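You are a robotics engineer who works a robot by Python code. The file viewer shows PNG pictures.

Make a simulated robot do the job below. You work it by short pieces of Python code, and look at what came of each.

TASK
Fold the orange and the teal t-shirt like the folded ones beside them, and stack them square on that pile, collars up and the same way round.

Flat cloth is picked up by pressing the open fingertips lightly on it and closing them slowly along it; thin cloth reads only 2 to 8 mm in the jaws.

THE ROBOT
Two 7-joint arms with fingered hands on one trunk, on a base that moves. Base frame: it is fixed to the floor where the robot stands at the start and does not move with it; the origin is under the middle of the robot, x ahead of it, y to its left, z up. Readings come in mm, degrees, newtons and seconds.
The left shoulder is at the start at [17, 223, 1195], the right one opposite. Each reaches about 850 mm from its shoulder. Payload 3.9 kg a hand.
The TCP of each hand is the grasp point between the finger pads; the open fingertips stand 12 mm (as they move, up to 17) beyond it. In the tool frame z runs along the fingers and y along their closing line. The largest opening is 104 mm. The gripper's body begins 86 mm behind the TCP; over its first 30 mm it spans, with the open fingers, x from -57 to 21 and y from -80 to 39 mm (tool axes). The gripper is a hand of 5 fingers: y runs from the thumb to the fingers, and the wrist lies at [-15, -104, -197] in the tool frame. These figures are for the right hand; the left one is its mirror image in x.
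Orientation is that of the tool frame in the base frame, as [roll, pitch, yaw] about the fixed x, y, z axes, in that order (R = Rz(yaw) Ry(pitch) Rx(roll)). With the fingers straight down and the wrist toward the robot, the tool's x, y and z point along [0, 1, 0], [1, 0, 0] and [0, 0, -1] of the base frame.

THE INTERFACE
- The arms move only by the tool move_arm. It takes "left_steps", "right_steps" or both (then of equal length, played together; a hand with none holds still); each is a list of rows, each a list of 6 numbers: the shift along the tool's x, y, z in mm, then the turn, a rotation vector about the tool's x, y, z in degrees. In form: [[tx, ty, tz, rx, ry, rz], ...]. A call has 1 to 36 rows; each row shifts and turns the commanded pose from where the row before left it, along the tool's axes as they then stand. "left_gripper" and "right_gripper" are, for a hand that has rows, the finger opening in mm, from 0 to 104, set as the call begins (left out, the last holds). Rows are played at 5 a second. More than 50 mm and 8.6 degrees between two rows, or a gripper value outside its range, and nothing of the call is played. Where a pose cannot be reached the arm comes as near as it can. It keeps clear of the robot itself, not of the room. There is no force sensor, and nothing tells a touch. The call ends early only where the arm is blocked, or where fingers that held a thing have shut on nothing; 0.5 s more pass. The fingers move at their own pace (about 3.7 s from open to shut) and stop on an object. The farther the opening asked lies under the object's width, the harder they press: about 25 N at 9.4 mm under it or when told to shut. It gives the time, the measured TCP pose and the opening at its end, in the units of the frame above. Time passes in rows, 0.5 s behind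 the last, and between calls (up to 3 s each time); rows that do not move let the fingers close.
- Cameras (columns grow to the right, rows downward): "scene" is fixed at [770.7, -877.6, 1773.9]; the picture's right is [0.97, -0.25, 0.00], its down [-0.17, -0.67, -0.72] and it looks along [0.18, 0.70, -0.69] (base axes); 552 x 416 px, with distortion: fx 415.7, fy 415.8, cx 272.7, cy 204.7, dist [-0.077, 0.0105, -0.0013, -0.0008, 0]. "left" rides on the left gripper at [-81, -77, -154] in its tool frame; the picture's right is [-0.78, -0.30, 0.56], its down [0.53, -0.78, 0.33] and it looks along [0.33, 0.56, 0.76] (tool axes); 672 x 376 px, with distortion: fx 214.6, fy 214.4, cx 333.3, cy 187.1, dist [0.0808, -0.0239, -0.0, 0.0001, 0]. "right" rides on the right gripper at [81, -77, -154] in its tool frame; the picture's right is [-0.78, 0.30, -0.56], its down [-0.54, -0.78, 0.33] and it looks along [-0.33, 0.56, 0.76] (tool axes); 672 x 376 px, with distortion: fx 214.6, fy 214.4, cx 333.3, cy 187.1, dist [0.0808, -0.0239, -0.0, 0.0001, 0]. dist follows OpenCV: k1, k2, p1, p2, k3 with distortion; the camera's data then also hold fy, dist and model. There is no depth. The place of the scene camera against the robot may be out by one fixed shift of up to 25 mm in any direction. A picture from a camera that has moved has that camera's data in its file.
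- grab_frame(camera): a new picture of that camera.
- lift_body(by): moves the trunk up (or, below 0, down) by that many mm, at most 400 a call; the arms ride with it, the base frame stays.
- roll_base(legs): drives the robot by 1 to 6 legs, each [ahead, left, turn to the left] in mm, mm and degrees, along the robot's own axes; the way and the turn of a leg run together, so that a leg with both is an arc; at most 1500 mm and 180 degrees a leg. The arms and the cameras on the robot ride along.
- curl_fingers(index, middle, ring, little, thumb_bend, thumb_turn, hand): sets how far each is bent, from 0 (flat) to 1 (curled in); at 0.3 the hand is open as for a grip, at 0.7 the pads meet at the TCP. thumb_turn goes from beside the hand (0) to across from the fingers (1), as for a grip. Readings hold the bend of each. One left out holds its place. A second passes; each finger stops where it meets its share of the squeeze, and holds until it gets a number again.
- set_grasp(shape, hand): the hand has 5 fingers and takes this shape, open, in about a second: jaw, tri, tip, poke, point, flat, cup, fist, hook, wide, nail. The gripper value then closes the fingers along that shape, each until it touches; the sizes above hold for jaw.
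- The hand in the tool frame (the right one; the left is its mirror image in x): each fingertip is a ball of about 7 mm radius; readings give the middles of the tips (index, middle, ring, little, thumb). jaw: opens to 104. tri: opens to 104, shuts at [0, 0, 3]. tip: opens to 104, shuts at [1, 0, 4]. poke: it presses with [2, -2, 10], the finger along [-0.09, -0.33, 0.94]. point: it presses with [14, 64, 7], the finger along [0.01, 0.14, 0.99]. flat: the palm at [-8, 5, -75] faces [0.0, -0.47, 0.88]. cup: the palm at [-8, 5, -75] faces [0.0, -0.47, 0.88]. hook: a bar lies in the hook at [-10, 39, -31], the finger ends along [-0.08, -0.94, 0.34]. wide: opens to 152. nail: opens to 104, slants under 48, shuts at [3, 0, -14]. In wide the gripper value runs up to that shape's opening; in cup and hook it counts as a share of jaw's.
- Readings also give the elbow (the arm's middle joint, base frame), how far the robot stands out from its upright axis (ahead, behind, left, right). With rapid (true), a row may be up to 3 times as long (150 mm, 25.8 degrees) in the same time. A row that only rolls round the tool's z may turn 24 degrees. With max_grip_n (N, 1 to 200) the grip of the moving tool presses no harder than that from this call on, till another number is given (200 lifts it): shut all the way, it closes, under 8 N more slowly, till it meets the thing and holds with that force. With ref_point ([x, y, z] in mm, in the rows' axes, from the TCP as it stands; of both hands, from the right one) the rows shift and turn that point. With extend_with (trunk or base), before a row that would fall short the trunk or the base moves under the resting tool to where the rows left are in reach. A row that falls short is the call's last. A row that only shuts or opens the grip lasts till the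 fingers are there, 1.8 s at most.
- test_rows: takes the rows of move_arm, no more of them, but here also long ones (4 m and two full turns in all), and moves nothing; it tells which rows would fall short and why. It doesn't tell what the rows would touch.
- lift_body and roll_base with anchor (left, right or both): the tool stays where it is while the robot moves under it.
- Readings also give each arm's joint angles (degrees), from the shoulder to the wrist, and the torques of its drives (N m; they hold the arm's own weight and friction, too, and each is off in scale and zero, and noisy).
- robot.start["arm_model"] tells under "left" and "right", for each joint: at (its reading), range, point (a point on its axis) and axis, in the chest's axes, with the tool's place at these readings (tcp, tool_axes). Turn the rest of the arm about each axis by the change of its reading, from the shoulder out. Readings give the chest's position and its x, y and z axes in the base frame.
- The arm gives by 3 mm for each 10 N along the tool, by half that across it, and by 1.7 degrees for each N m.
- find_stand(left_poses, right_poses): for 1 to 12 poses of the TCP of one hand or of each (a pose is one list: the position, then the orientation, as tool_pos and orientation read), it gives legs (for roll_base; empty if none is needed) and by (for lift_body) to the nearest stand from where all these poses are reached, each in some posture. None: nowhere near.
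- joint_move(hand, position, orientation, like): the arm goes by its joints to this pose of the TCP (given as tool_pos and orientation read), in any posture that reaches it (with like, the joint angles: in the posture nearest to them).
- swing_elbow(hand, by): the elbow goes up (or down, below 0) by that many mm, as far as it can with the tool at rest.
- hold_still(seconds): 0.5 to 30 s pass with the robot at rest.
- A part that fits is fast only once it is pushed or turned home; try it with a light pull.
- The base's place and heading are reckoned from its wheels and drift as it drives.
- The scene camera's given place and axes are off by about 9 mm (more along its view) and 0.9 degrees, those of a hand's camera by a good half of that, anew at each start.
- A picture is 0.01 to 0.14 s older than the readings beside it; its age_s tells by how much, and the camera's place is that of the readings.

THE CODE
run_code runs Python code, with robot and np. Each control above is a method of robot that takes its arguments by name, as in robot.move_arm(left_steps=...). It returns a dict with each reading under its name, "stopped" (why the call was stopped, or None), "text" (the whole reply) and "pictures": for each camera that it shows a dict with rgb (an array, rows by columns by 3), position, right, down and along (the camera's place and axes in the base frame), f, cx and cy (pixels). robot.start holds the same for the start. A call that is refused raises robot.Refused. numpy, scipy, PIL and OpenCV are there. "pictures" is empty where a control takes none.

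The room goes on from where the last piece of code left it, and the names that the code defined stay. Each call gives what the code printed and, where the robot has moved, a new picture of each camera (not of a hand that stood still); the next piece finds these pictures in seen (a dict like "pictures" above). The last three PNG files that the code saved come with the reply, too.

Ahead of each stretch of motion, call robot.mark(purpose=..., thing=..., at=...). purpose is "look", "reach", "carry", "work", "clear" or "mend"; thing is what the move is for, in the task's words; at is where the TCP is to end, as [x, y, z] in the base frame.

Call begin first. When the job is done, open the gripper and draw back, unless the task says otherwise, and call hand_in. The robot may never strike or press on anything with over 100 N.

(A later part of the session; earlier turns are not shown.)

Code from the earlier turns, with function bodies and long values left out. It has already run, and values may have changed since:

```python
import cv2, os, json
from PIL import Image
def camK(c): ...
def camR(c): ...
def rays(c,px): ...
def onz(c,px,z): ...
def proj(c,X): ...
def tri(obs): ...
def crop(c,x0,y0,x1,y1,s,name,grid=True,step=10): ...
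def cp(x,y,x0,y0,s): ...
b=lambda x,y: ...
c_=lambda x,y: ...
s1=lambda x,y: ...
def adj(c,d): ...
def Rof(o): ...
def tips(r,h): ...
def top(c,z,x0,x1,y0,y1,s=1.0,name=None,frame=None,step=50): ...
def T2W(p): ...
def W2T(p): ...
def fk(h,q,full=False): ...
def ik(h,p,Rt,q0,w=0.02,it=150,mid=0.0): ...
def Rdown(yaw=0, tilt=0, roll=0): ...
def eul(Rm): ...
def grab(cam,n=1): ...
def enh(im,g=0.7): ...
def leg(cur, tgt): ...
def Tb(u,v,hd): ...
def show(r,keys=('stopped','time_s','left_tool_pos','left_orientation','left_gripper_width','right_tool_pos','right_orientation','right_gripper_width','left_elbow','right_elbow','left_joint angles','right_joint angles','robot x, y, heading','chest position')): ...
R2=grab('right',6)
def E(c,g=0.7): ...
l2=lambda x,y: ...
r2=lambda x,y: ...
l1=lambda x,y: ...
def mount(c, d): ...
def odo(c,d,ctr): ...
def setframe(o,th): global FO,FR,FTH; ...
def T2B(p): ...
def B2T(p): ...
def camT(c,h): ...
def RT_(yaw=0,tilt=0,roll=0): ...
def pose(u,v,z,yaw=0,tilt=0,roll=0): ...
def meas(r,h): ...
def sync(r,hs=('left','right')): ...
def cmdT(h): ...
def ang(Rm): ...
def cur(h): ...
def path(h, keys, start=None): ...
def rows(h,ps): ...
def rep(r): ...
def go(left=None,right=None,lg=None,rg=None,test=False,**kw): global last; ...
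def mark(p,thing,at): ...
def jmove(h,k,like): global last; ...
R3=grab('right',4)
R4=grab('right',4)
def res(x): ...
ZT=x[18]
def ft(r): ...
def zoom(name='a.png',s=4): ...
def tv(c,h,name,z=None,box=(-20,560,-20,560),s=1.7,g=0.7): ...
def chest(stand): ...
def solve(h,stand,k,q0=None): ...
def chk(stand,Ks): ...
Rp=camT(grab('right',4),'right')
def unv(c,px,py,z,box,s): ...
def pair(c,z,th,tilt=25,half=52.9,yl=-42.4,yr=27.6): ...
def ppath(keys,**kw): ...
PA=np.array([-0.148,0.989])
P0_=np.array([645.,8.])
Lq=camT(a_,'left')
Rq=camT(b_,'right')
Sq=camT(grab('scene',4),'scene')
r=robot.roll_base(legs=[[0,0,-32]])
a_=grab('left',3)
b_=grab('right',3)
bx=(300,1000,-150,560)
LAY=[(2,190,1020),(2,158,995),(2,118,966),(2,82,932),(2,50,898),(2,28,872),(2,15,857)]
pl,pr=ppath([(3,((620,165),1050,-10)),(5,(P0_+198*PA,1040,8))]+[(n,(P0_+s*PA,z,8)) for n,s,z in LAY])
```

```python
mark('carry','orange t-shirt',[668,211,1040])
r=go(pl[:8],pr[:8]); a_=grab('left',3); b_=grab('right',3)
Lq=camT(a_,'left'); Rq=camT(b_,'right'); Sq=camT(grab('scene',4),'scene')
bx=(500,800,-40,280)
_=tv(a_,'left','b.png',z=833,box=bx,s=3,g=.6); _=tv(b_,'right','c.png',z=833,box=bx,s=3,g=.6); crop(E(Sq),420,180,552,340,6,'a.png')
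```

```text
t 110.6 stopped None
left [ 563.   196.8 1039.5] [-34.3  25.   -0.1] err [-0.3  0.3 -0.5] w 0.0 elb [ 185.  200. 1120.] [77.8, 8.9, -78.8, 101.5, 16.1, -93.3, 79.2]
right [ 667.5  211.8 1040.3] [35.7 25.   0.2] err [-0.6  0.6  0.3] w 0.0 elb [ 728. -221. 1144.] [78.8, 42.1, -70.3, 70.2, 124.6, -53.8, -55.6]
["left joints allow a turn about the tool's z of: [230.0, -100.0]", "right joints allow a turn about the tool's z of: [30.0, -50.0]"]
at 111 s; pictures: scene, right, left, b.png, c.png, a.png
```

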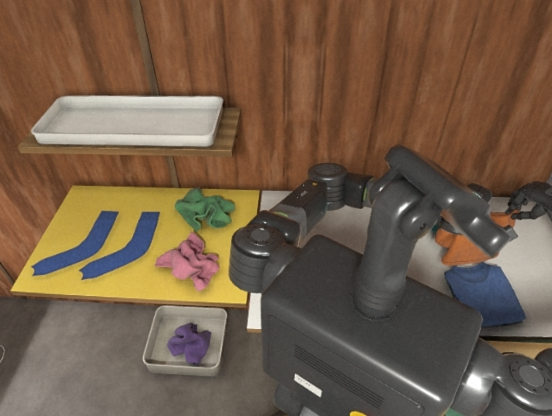

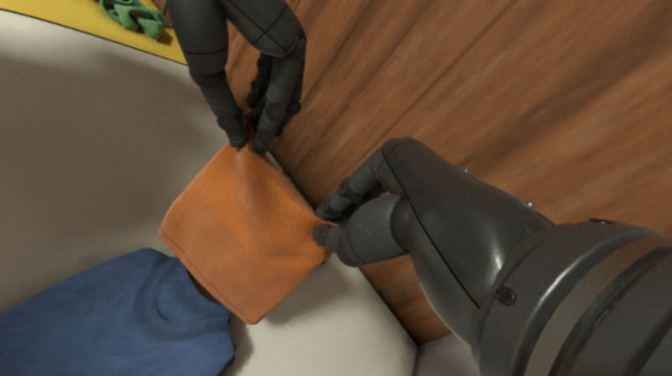

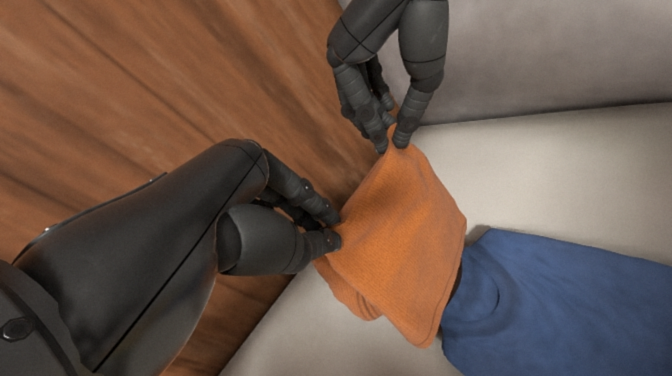

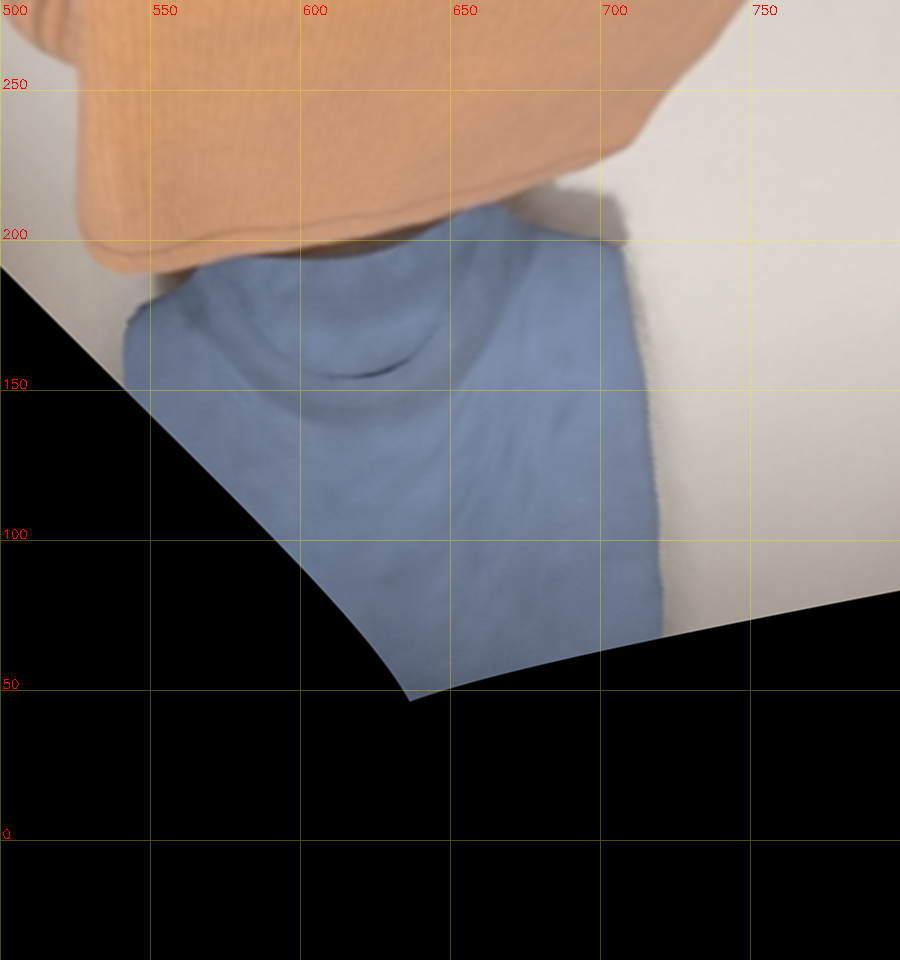

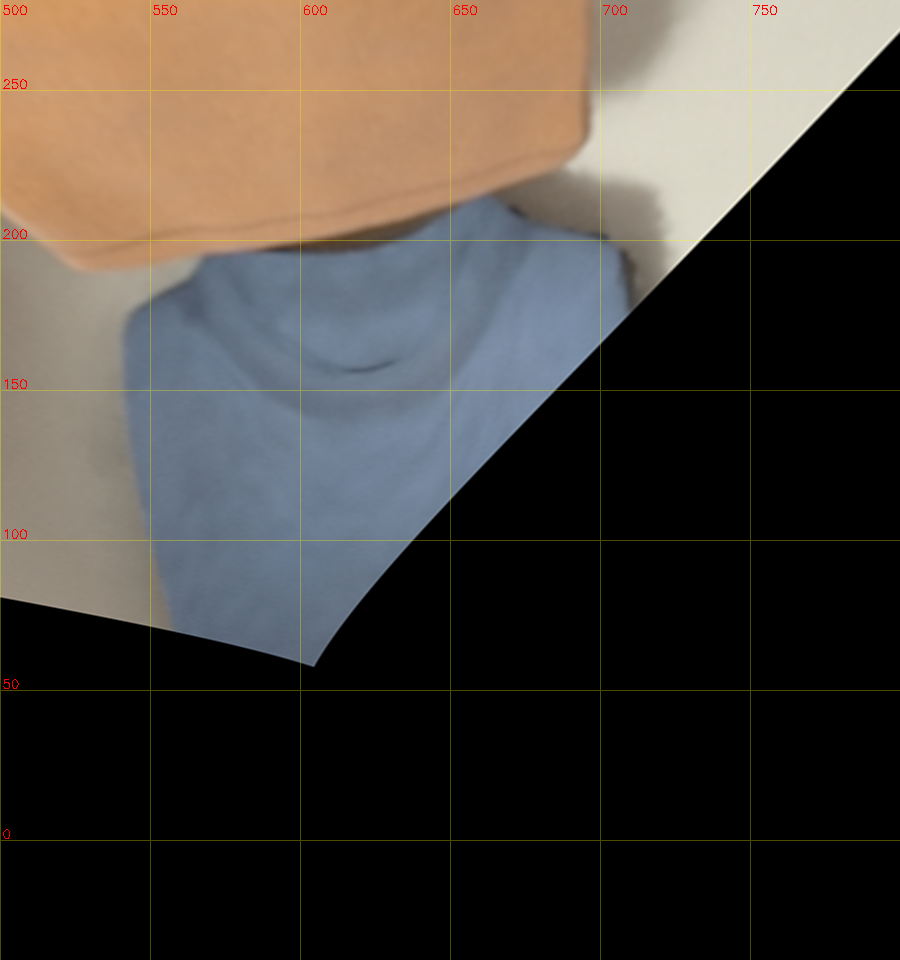

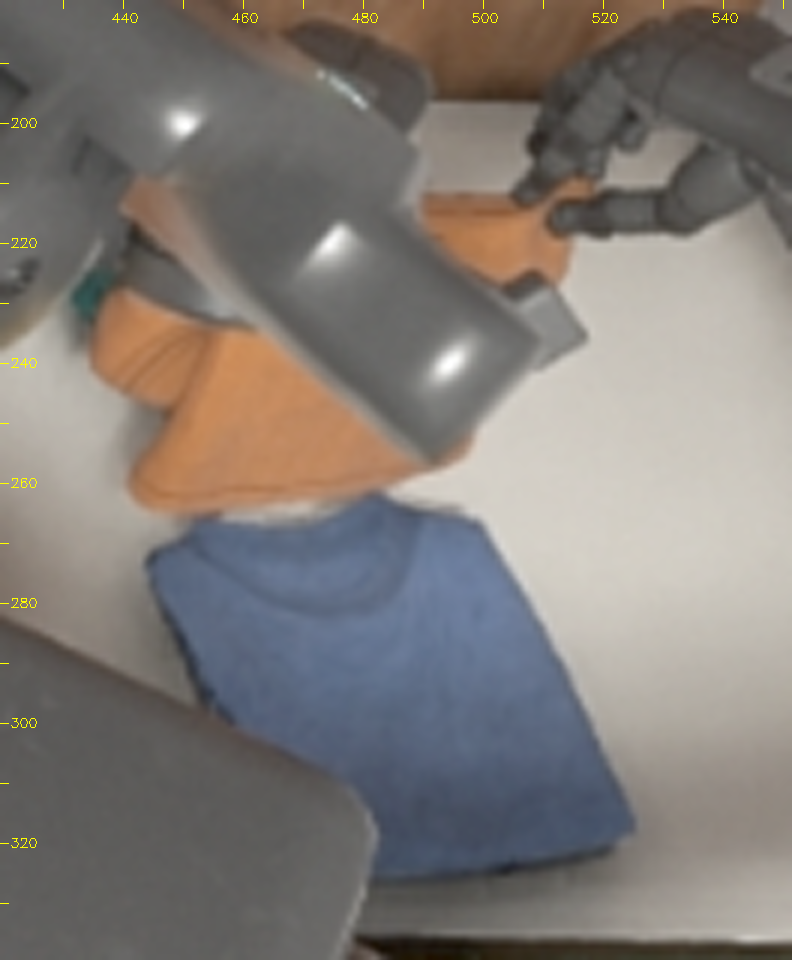

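```python
PB=np.array([0.989,0.148])
LAY=[(2,186,1024,8),(2,164,1004,8),(2,134,980,7),(2,102,953,6),(2,72,924,5)]
pl,pr=ppath([(n,(P0_+s*PA+l*PB,z,7.5)) for n,s,z,l in LAY])
mark('carry','orange t-shirt',[691,87,924])
r=go(pl,pr); a_=grab('left',3); b_=grab('right',3)
Sq=camT(grab('scene',4),'scene'); crop(E(Sq),420,200,552,340,6,'a.png')
crop(E(a_),250,100,560,376,3,'b.png'); crop(E(b_),100,100,410,376,3,'c.png')
```

```text
t 114.6 stopped None
left [586.4  72.3 924.7] [-34.9  25.   -0.1] err [-0.4 -0.8  0.7] w 0.0 elb [ 240.  134. 1054.] [66.1, -5.3, -92.6, 97.0, 2.7, -99.6, 92.1]
right [691.   86.1 925.4] [35.1 25.   0.3] err [-0.7 -0.7  1.4] w 0.0 elb [ 735. -342. 1102.] [57.8, 60.5, -65.6, 85.7, 132.1, -47.4, -71.7]
["left joints allow a turn about the tool's z of: [90.0, -30.0]", "right joints allow a turn about the tool's z of: [30.0, -130.0]"]
at 115 s; pictures: scene, right, left, a.png, b.png, c.png
```

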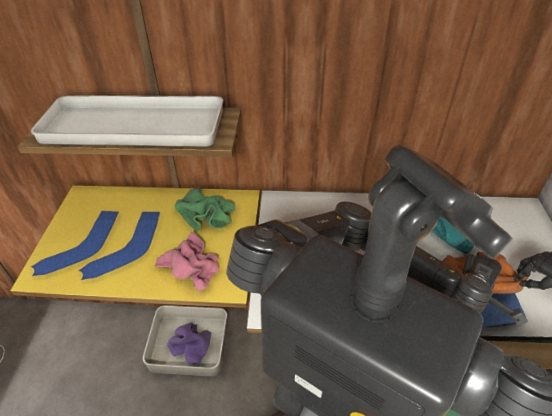

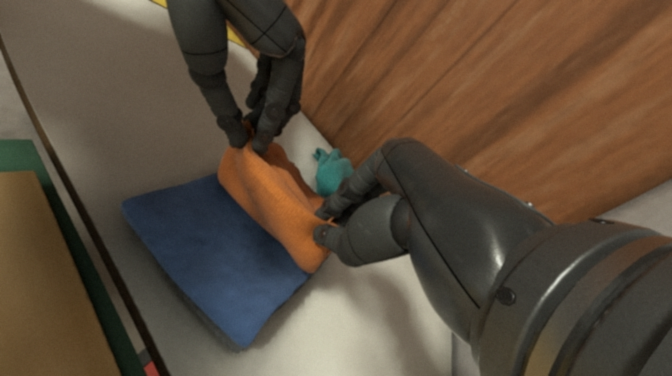

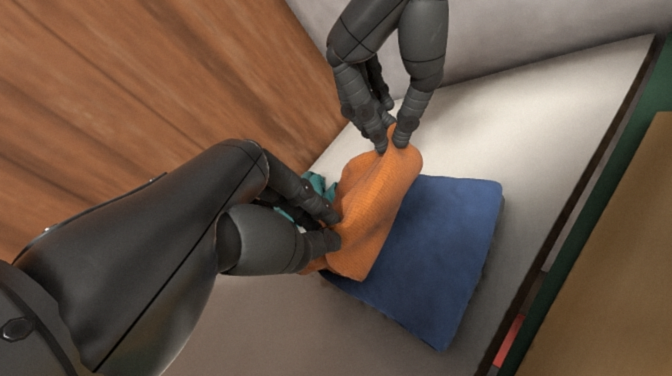

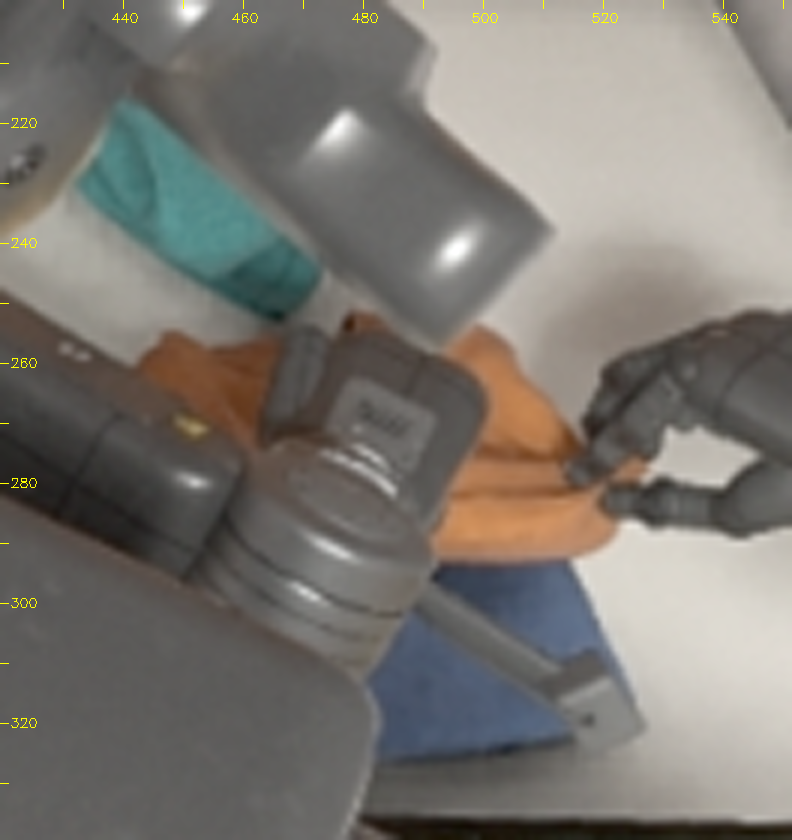

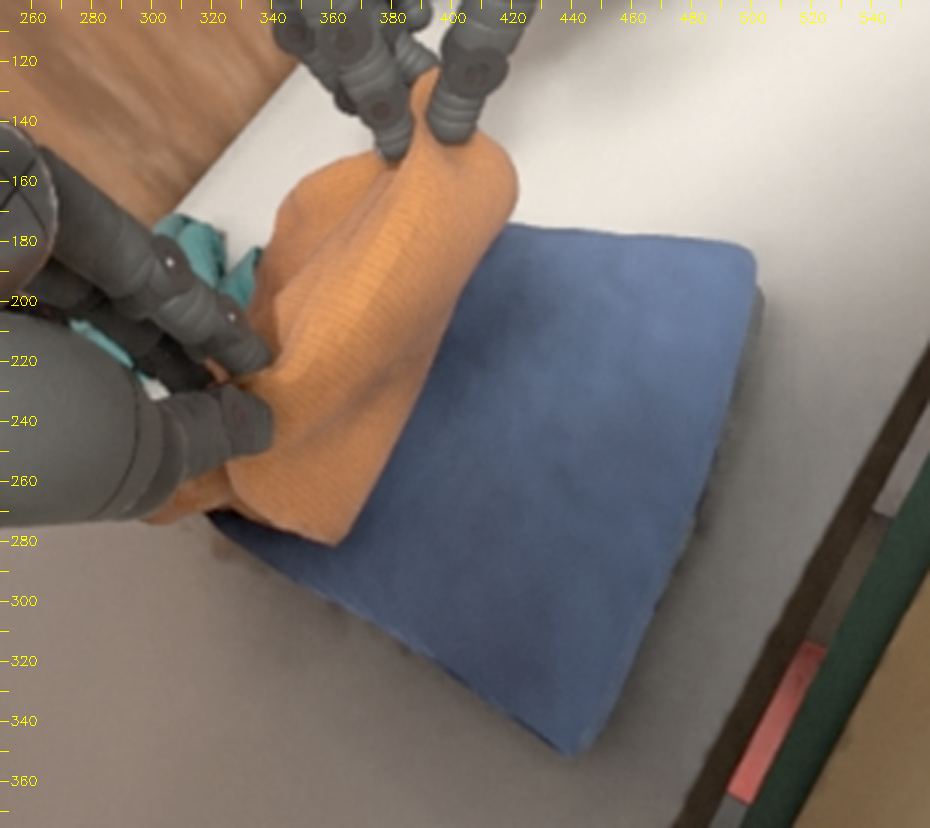

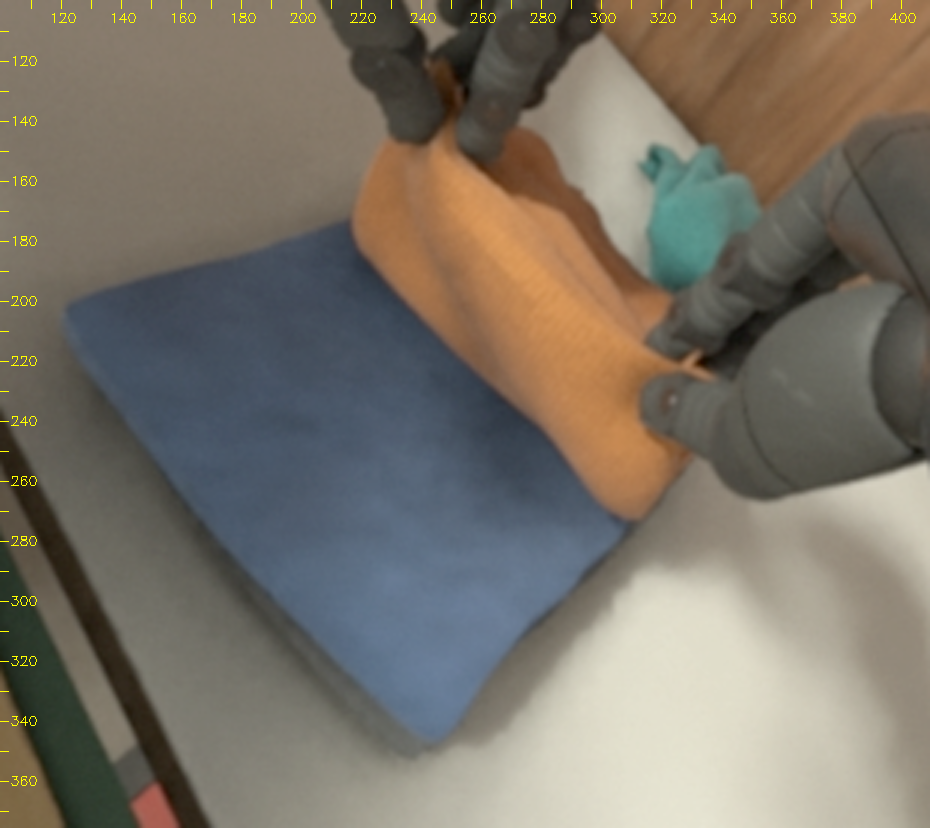

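```python
Lq=camT(a_,'left'); Rq=camT(b_,'right')
print(tri([(Lq,cp(570,752,250,100,3)),(Rq,cp(67,308,100,100,3))]),tri([(Lq,cp(750,252,250,100,3)),(Rq,cp(435,742,100,100,3))]))
LAY=[(2,46,896,4),(2,26,873,3),(2,15,860,3)]
pl,pr=ppath([(n,(P0_+s*PA+l*PB,z,7.5)) for n,s,z,l in LAY])
go(pl,pr,test=True)
mark('carry','orange t-shirt',[698,30,860])
r=go(pl,pr); a_=grab('left',3); b_=grab('right',3)
Sq=camT(grab('scene',4),'scene'); crop(E(Sq),420,200,552,340,6,'a.png')
crop(E(a_),250,100,560,376,3,'b.png'); crop(E(b_),100,100,410,376,3,'c.png')
```

```text
(array([571.48883203,   6.6981432 , 832.352506  ]), [1.3, 1.3]) (array([723.20960394,  31.23237458, 829.03725731]), [0.1, 0.1])
left 6 max step [20.1  0. ]
right 6 max step [20.1  0. ]
every row is in reach
t 116.5 stopped None
left [592.2  15.4 862.1] [-34.8  25.1  -0.1] err [-1.1 -1.   2.1] w 0.0 elb [238.  67. 980.] [49.1, -11.4, -91.8, 89.0, -14.4, -98.1, 88.0]
right [697.1  29.7 863.2] [35.  25.2  0.1] err [-1.1 -0.5  3.2] w 0.0 elb [ 725. -383. 1090.] [45.3, 65.2, -62.7, 86.1, 139.7, -45.9, -86.2]
["left joints allow a turn about the tool's z of: [110.0, -10.0]", "right joints allow a turn about the tool's z of: [30.0, -120.0]"]
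at 120 s; pictures: scene, right, left, a.png, b.png, c.png
```

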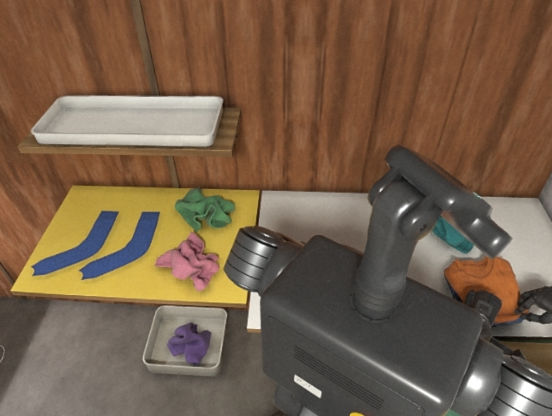

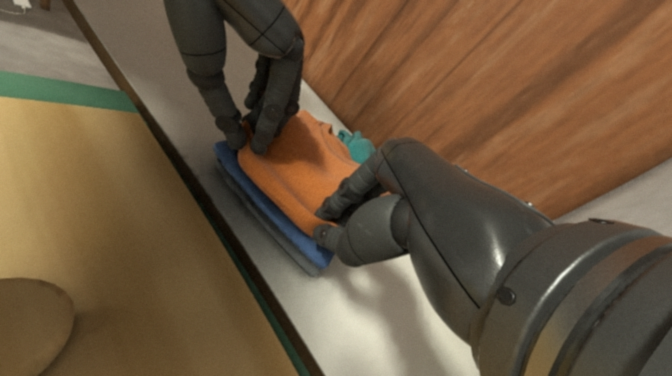

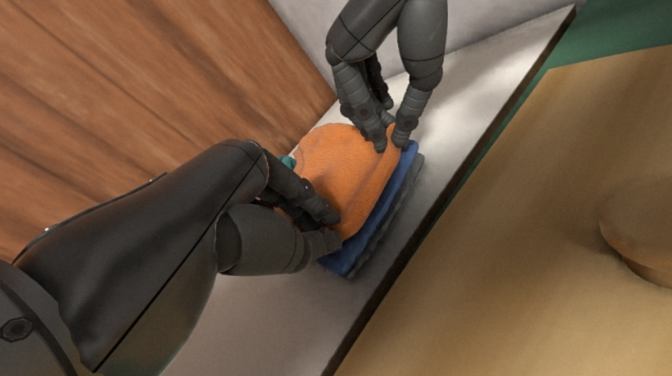

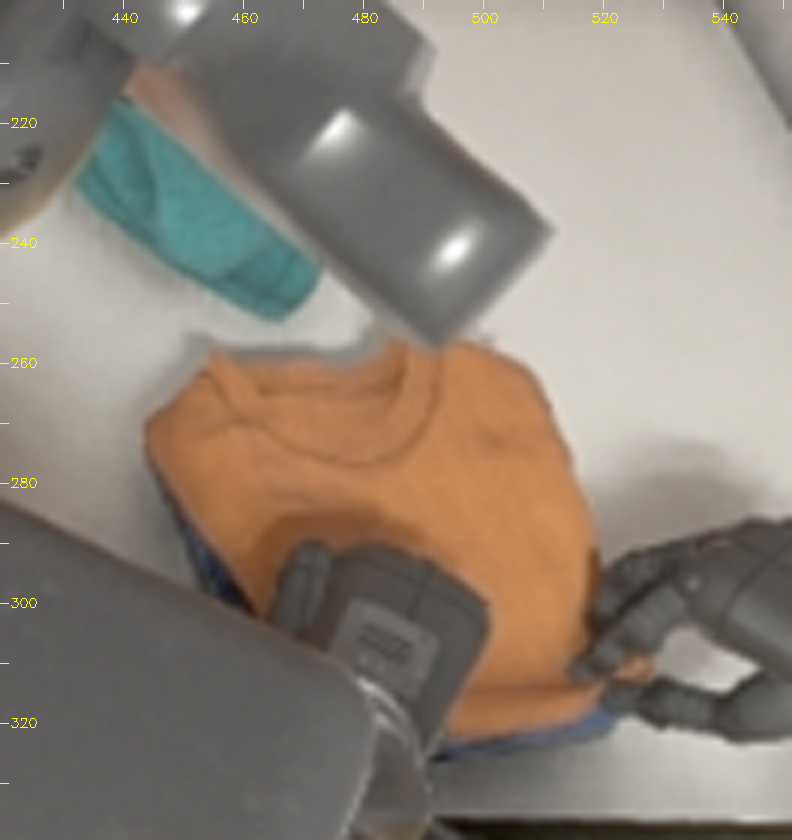

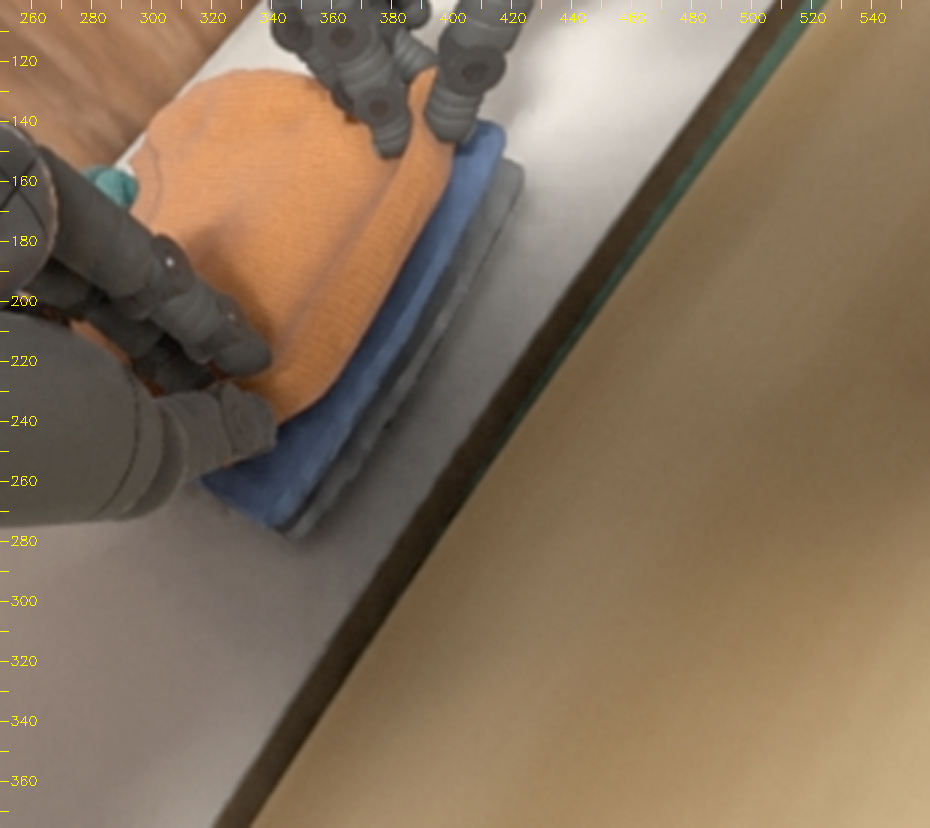

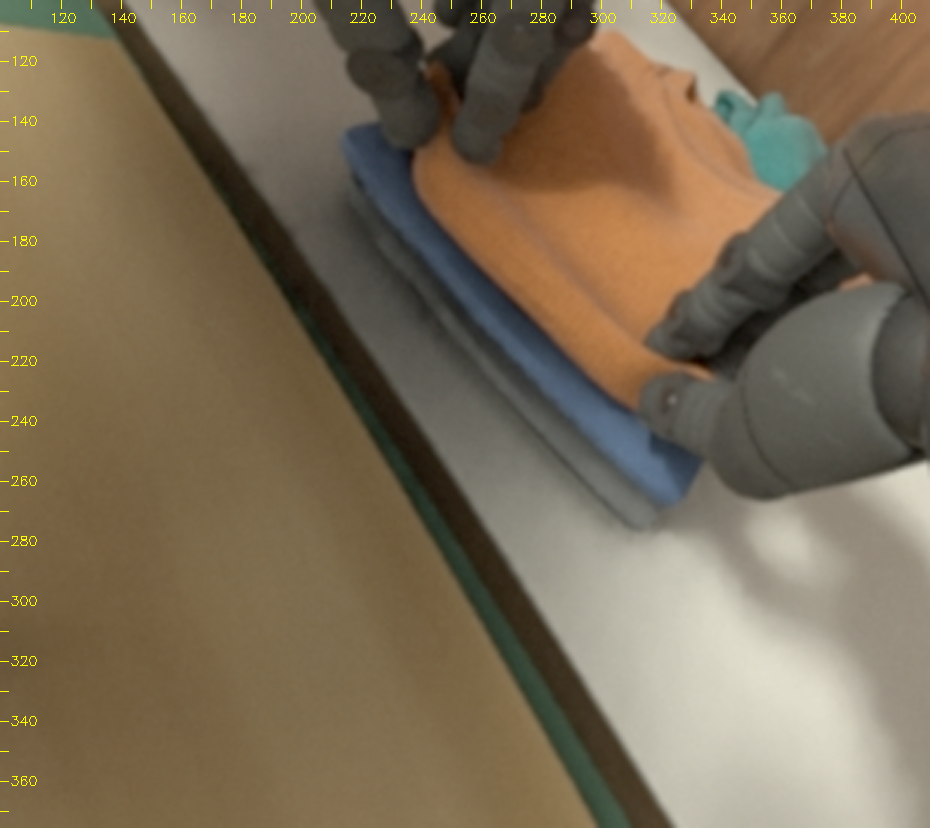

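```python
l0=cur('left'); r0=cur('right')
pl=path('left',[(5,[l0[0]-2,l0[1]-4,864,l0[3],25,0]),(3,[l0[0]-6,l0[1]-4,905,l0[3],20,0]),(10,[470,230,985,-50,0,0])])
pr=path('right',[(5,[r0[0]+3,r0[1]-4,864,r0[3],25,0]),(3,[r0[0]+6,r0[1]-4,905,r0[3],20,0]),(10,[715,290,985,10,0,0])])
go(pl,pr,test=True)
mark('clear','orange t-shirt',[715,290,985])
r=go(pl,pr,36,36); a_=grab('left',5); b_=grab('right',5)
Lq=camT(a_,'left'); Rq=camT(b_,'right'); Sq=camT(grab('scene',4),'scene'); crop(E(Sq),420,200,552,340,6,'a.png')
bx=(450,800,-30,560)
_=tv(a_,'left','b.png',z=835,box=bx,s=2.4,g=.6); _=tv(b_,'right','c.png',z=835,box=bx,s=2.4,g=.6)
```

```text
left 18 max step [42.1  3.4]
right 18 max step [45.4  4.8]
every row is in reach
t 128.9 stopped None
left [468.7 229.4 985.5] [-50.1   0.2  -0.2] err [-1.3 -0.6  0.5] w 35.2 elb [  90.  222. 1097.] [71.3, 25.5, -66.6, 103.4, 45.5, -84.1, 50.8]
right [714.2 289.9 986.6] [ 9.9 -0.   0. ] err [-0.8 -0.1  1.6] w 36.9 elb [ 662. -104. 1176.] [87.5, 19.0, -80.2, 39.5, 96.3, -58.3, -26.1]
["left joints allow a turn about the tool's z of: [140.0, -160.0]", "right joints allow a turn about the tool's z of: [100.0, -10.0]"]
at 129 s; pictures: scene, right, left, a.png, b.png, c.png
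```

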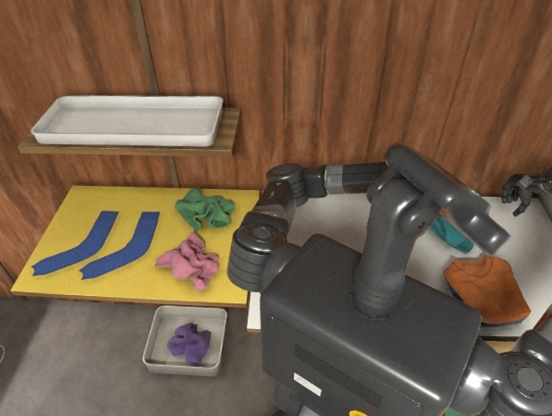

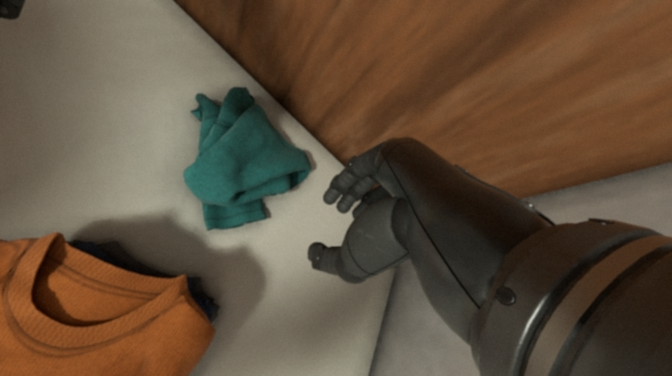

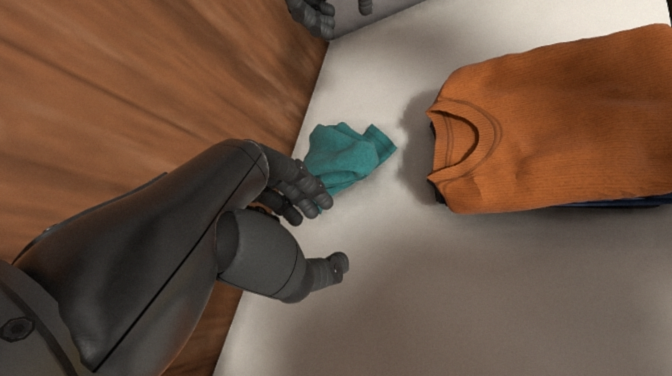

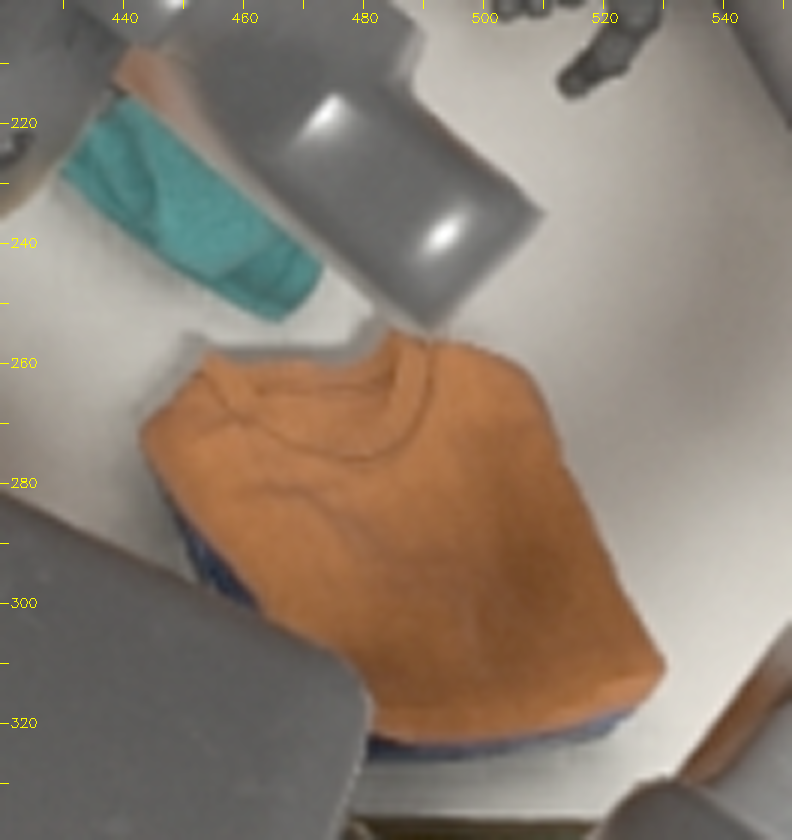

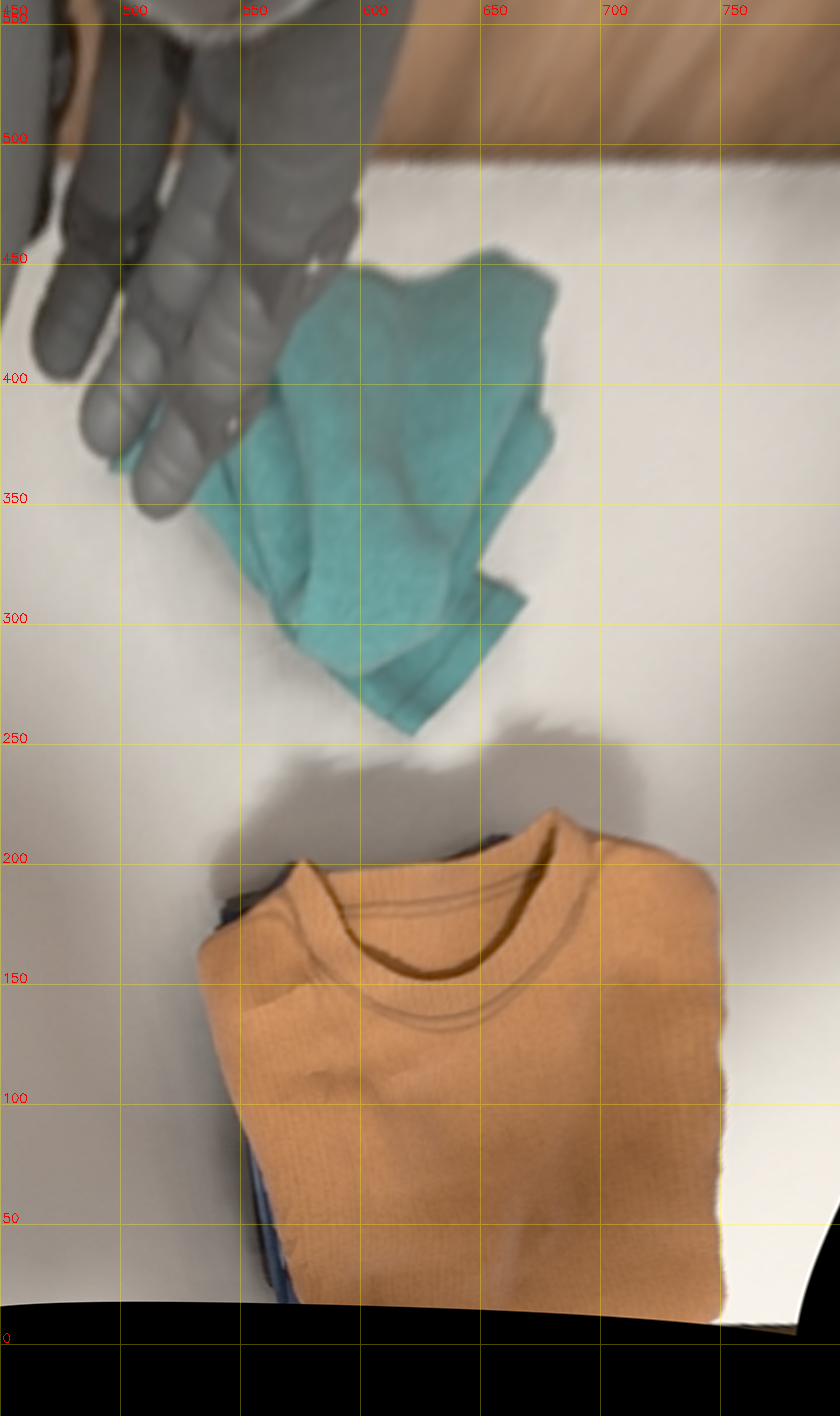

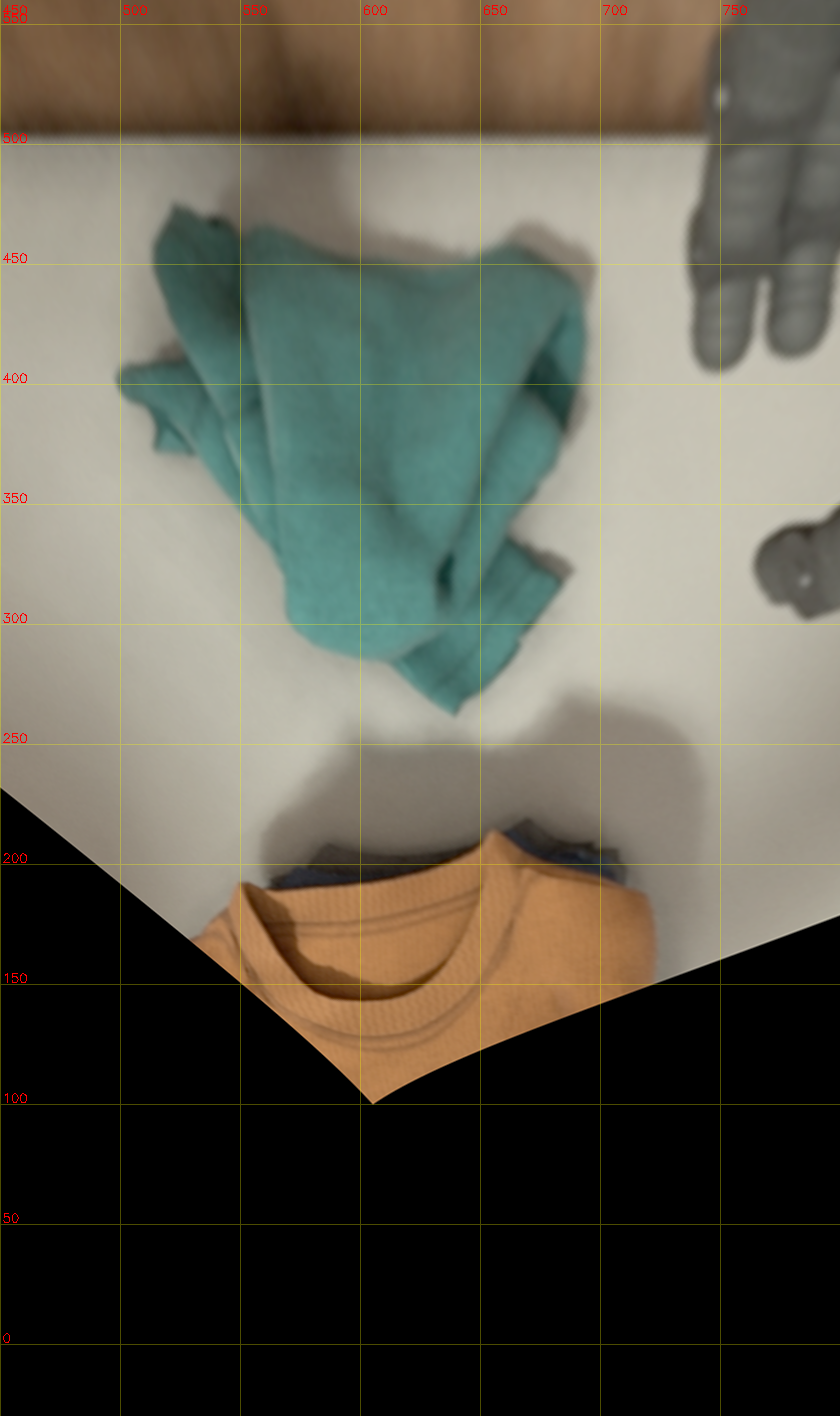

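```python
def T2(pl_,pr_,z,bx,s): return tri([(Lq,unv(Lq,*pl_,z,bx,s)),(Rq,unv(Rq,*pr_,z,bx,s))])
for n,p,q in [('neck L',(303,860),(243,882)),('neck R',(555,809),(495,830)),('neck low',(435,979),(370,1000)),('teal tip near',(412,736),(456,716)),('teal tip right',(528,600),(573,570)),('hump',(365,672),(365,660))]:
    X,e=T2(p,q,835,bx,2.4); print(n,np.round(X),e)
_=top(E(Lq,.6),858,500,780,-20,260,3.5,'a.png',step=20)
crop(E(Rq,.55),175,75,325,240,8,'b.png'); crop(E(Lq,.55),290,110,410,220,9,'c.png')
```

```text
neck L [563. 193. 869.] [0.6, 0.6]
neck R [656. 212. 869.] [0.7, 0.7]
neck low [610. 149. 871.] [0.9, 0.9]
teal tip near [639. 268. 803.] [0.2, 0.2]
teal tip right [693. 334. 801.] [2.1, 2.1]
hump [603. 283. 833.] [2.2, 2.2]
at 129 s; pictures: a.png, b.png, c.png
```

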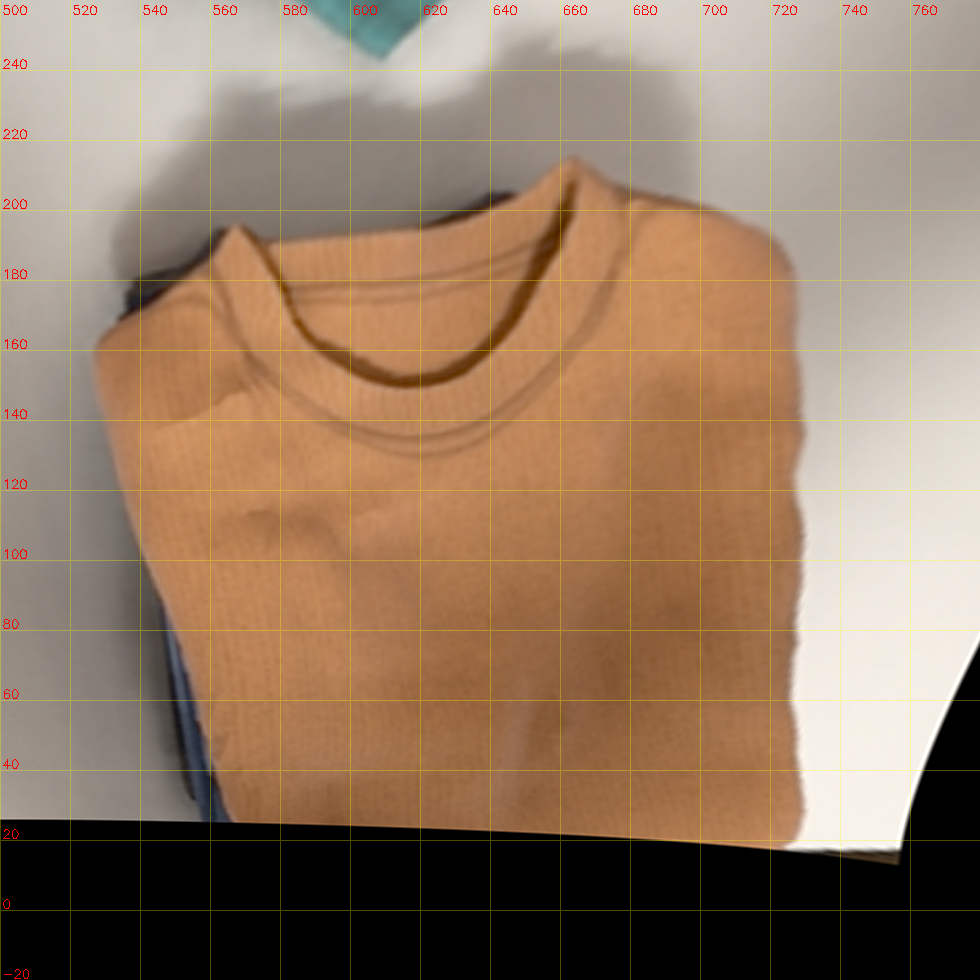

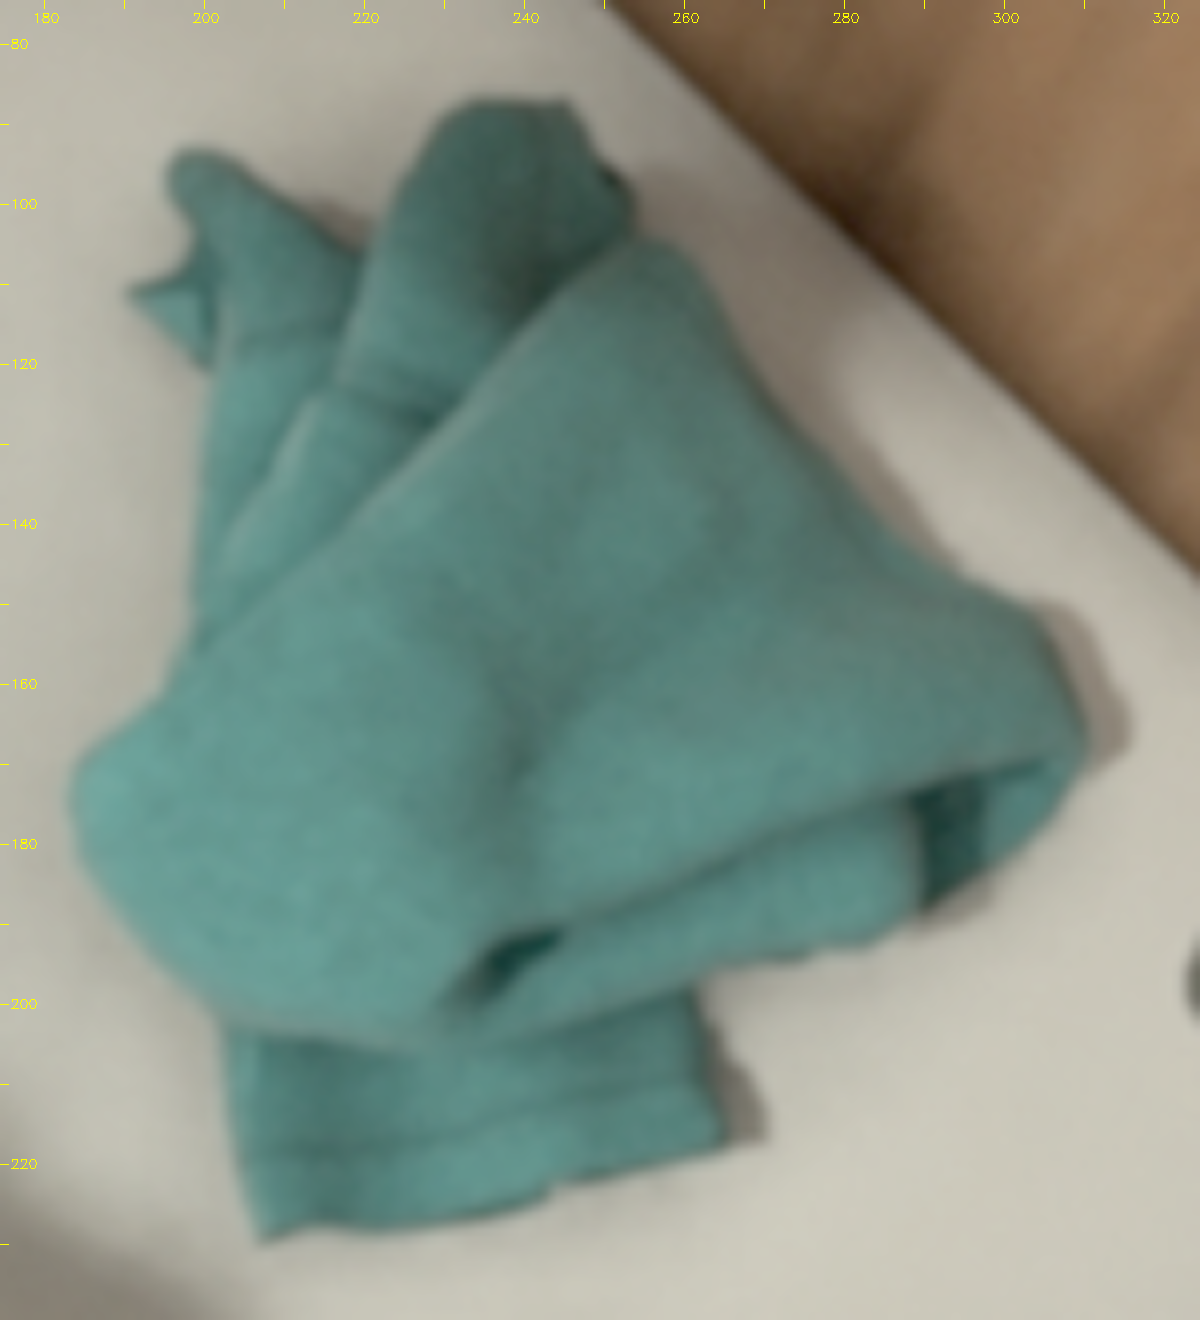

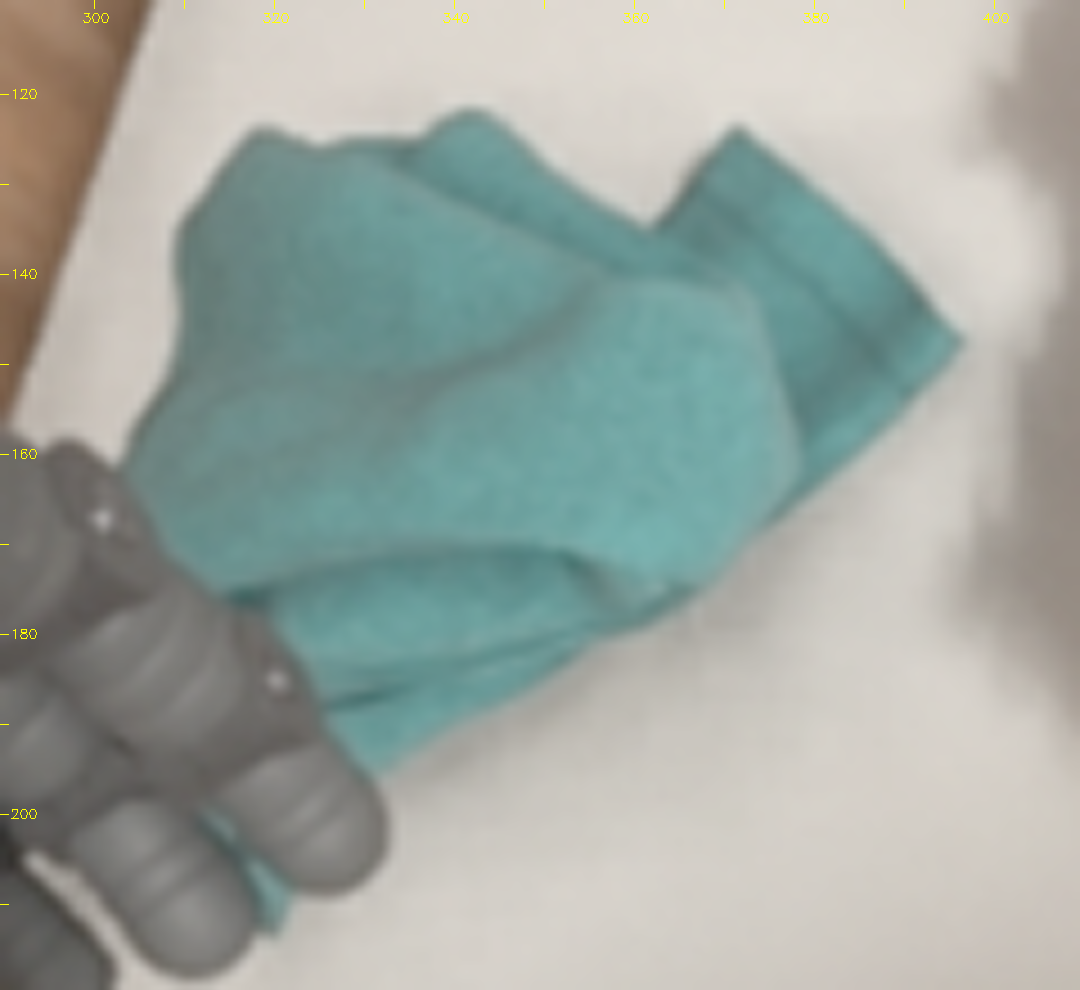

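```python
def cz(c,x0,y0,x1,y1,s,g=.5): return cv2.resize(enh(c['rgb'],g)[y0:y1,x0:x1],None,fx=s,fy=s,interpolation=cv2.INTER_CUBIC)
def sheet(ims,name):
    H=max(i.shape[0] for i in ims); Image.fromarray(np.hstack([np.pad(i,((0,H-i.shape[0]),(0,6),(0,0))) for i in ims])).save(name)
sheet([cz(R4,390,95,485,185,9),cz(R2,310,100,385,205,8)],'a.png')
sheet([cz(Rp,250,270,440,376,6),cz(R3,335,115,395,165,10)],'b.png')
```

```text
at 129 s; pictures: a.png, b.png
```

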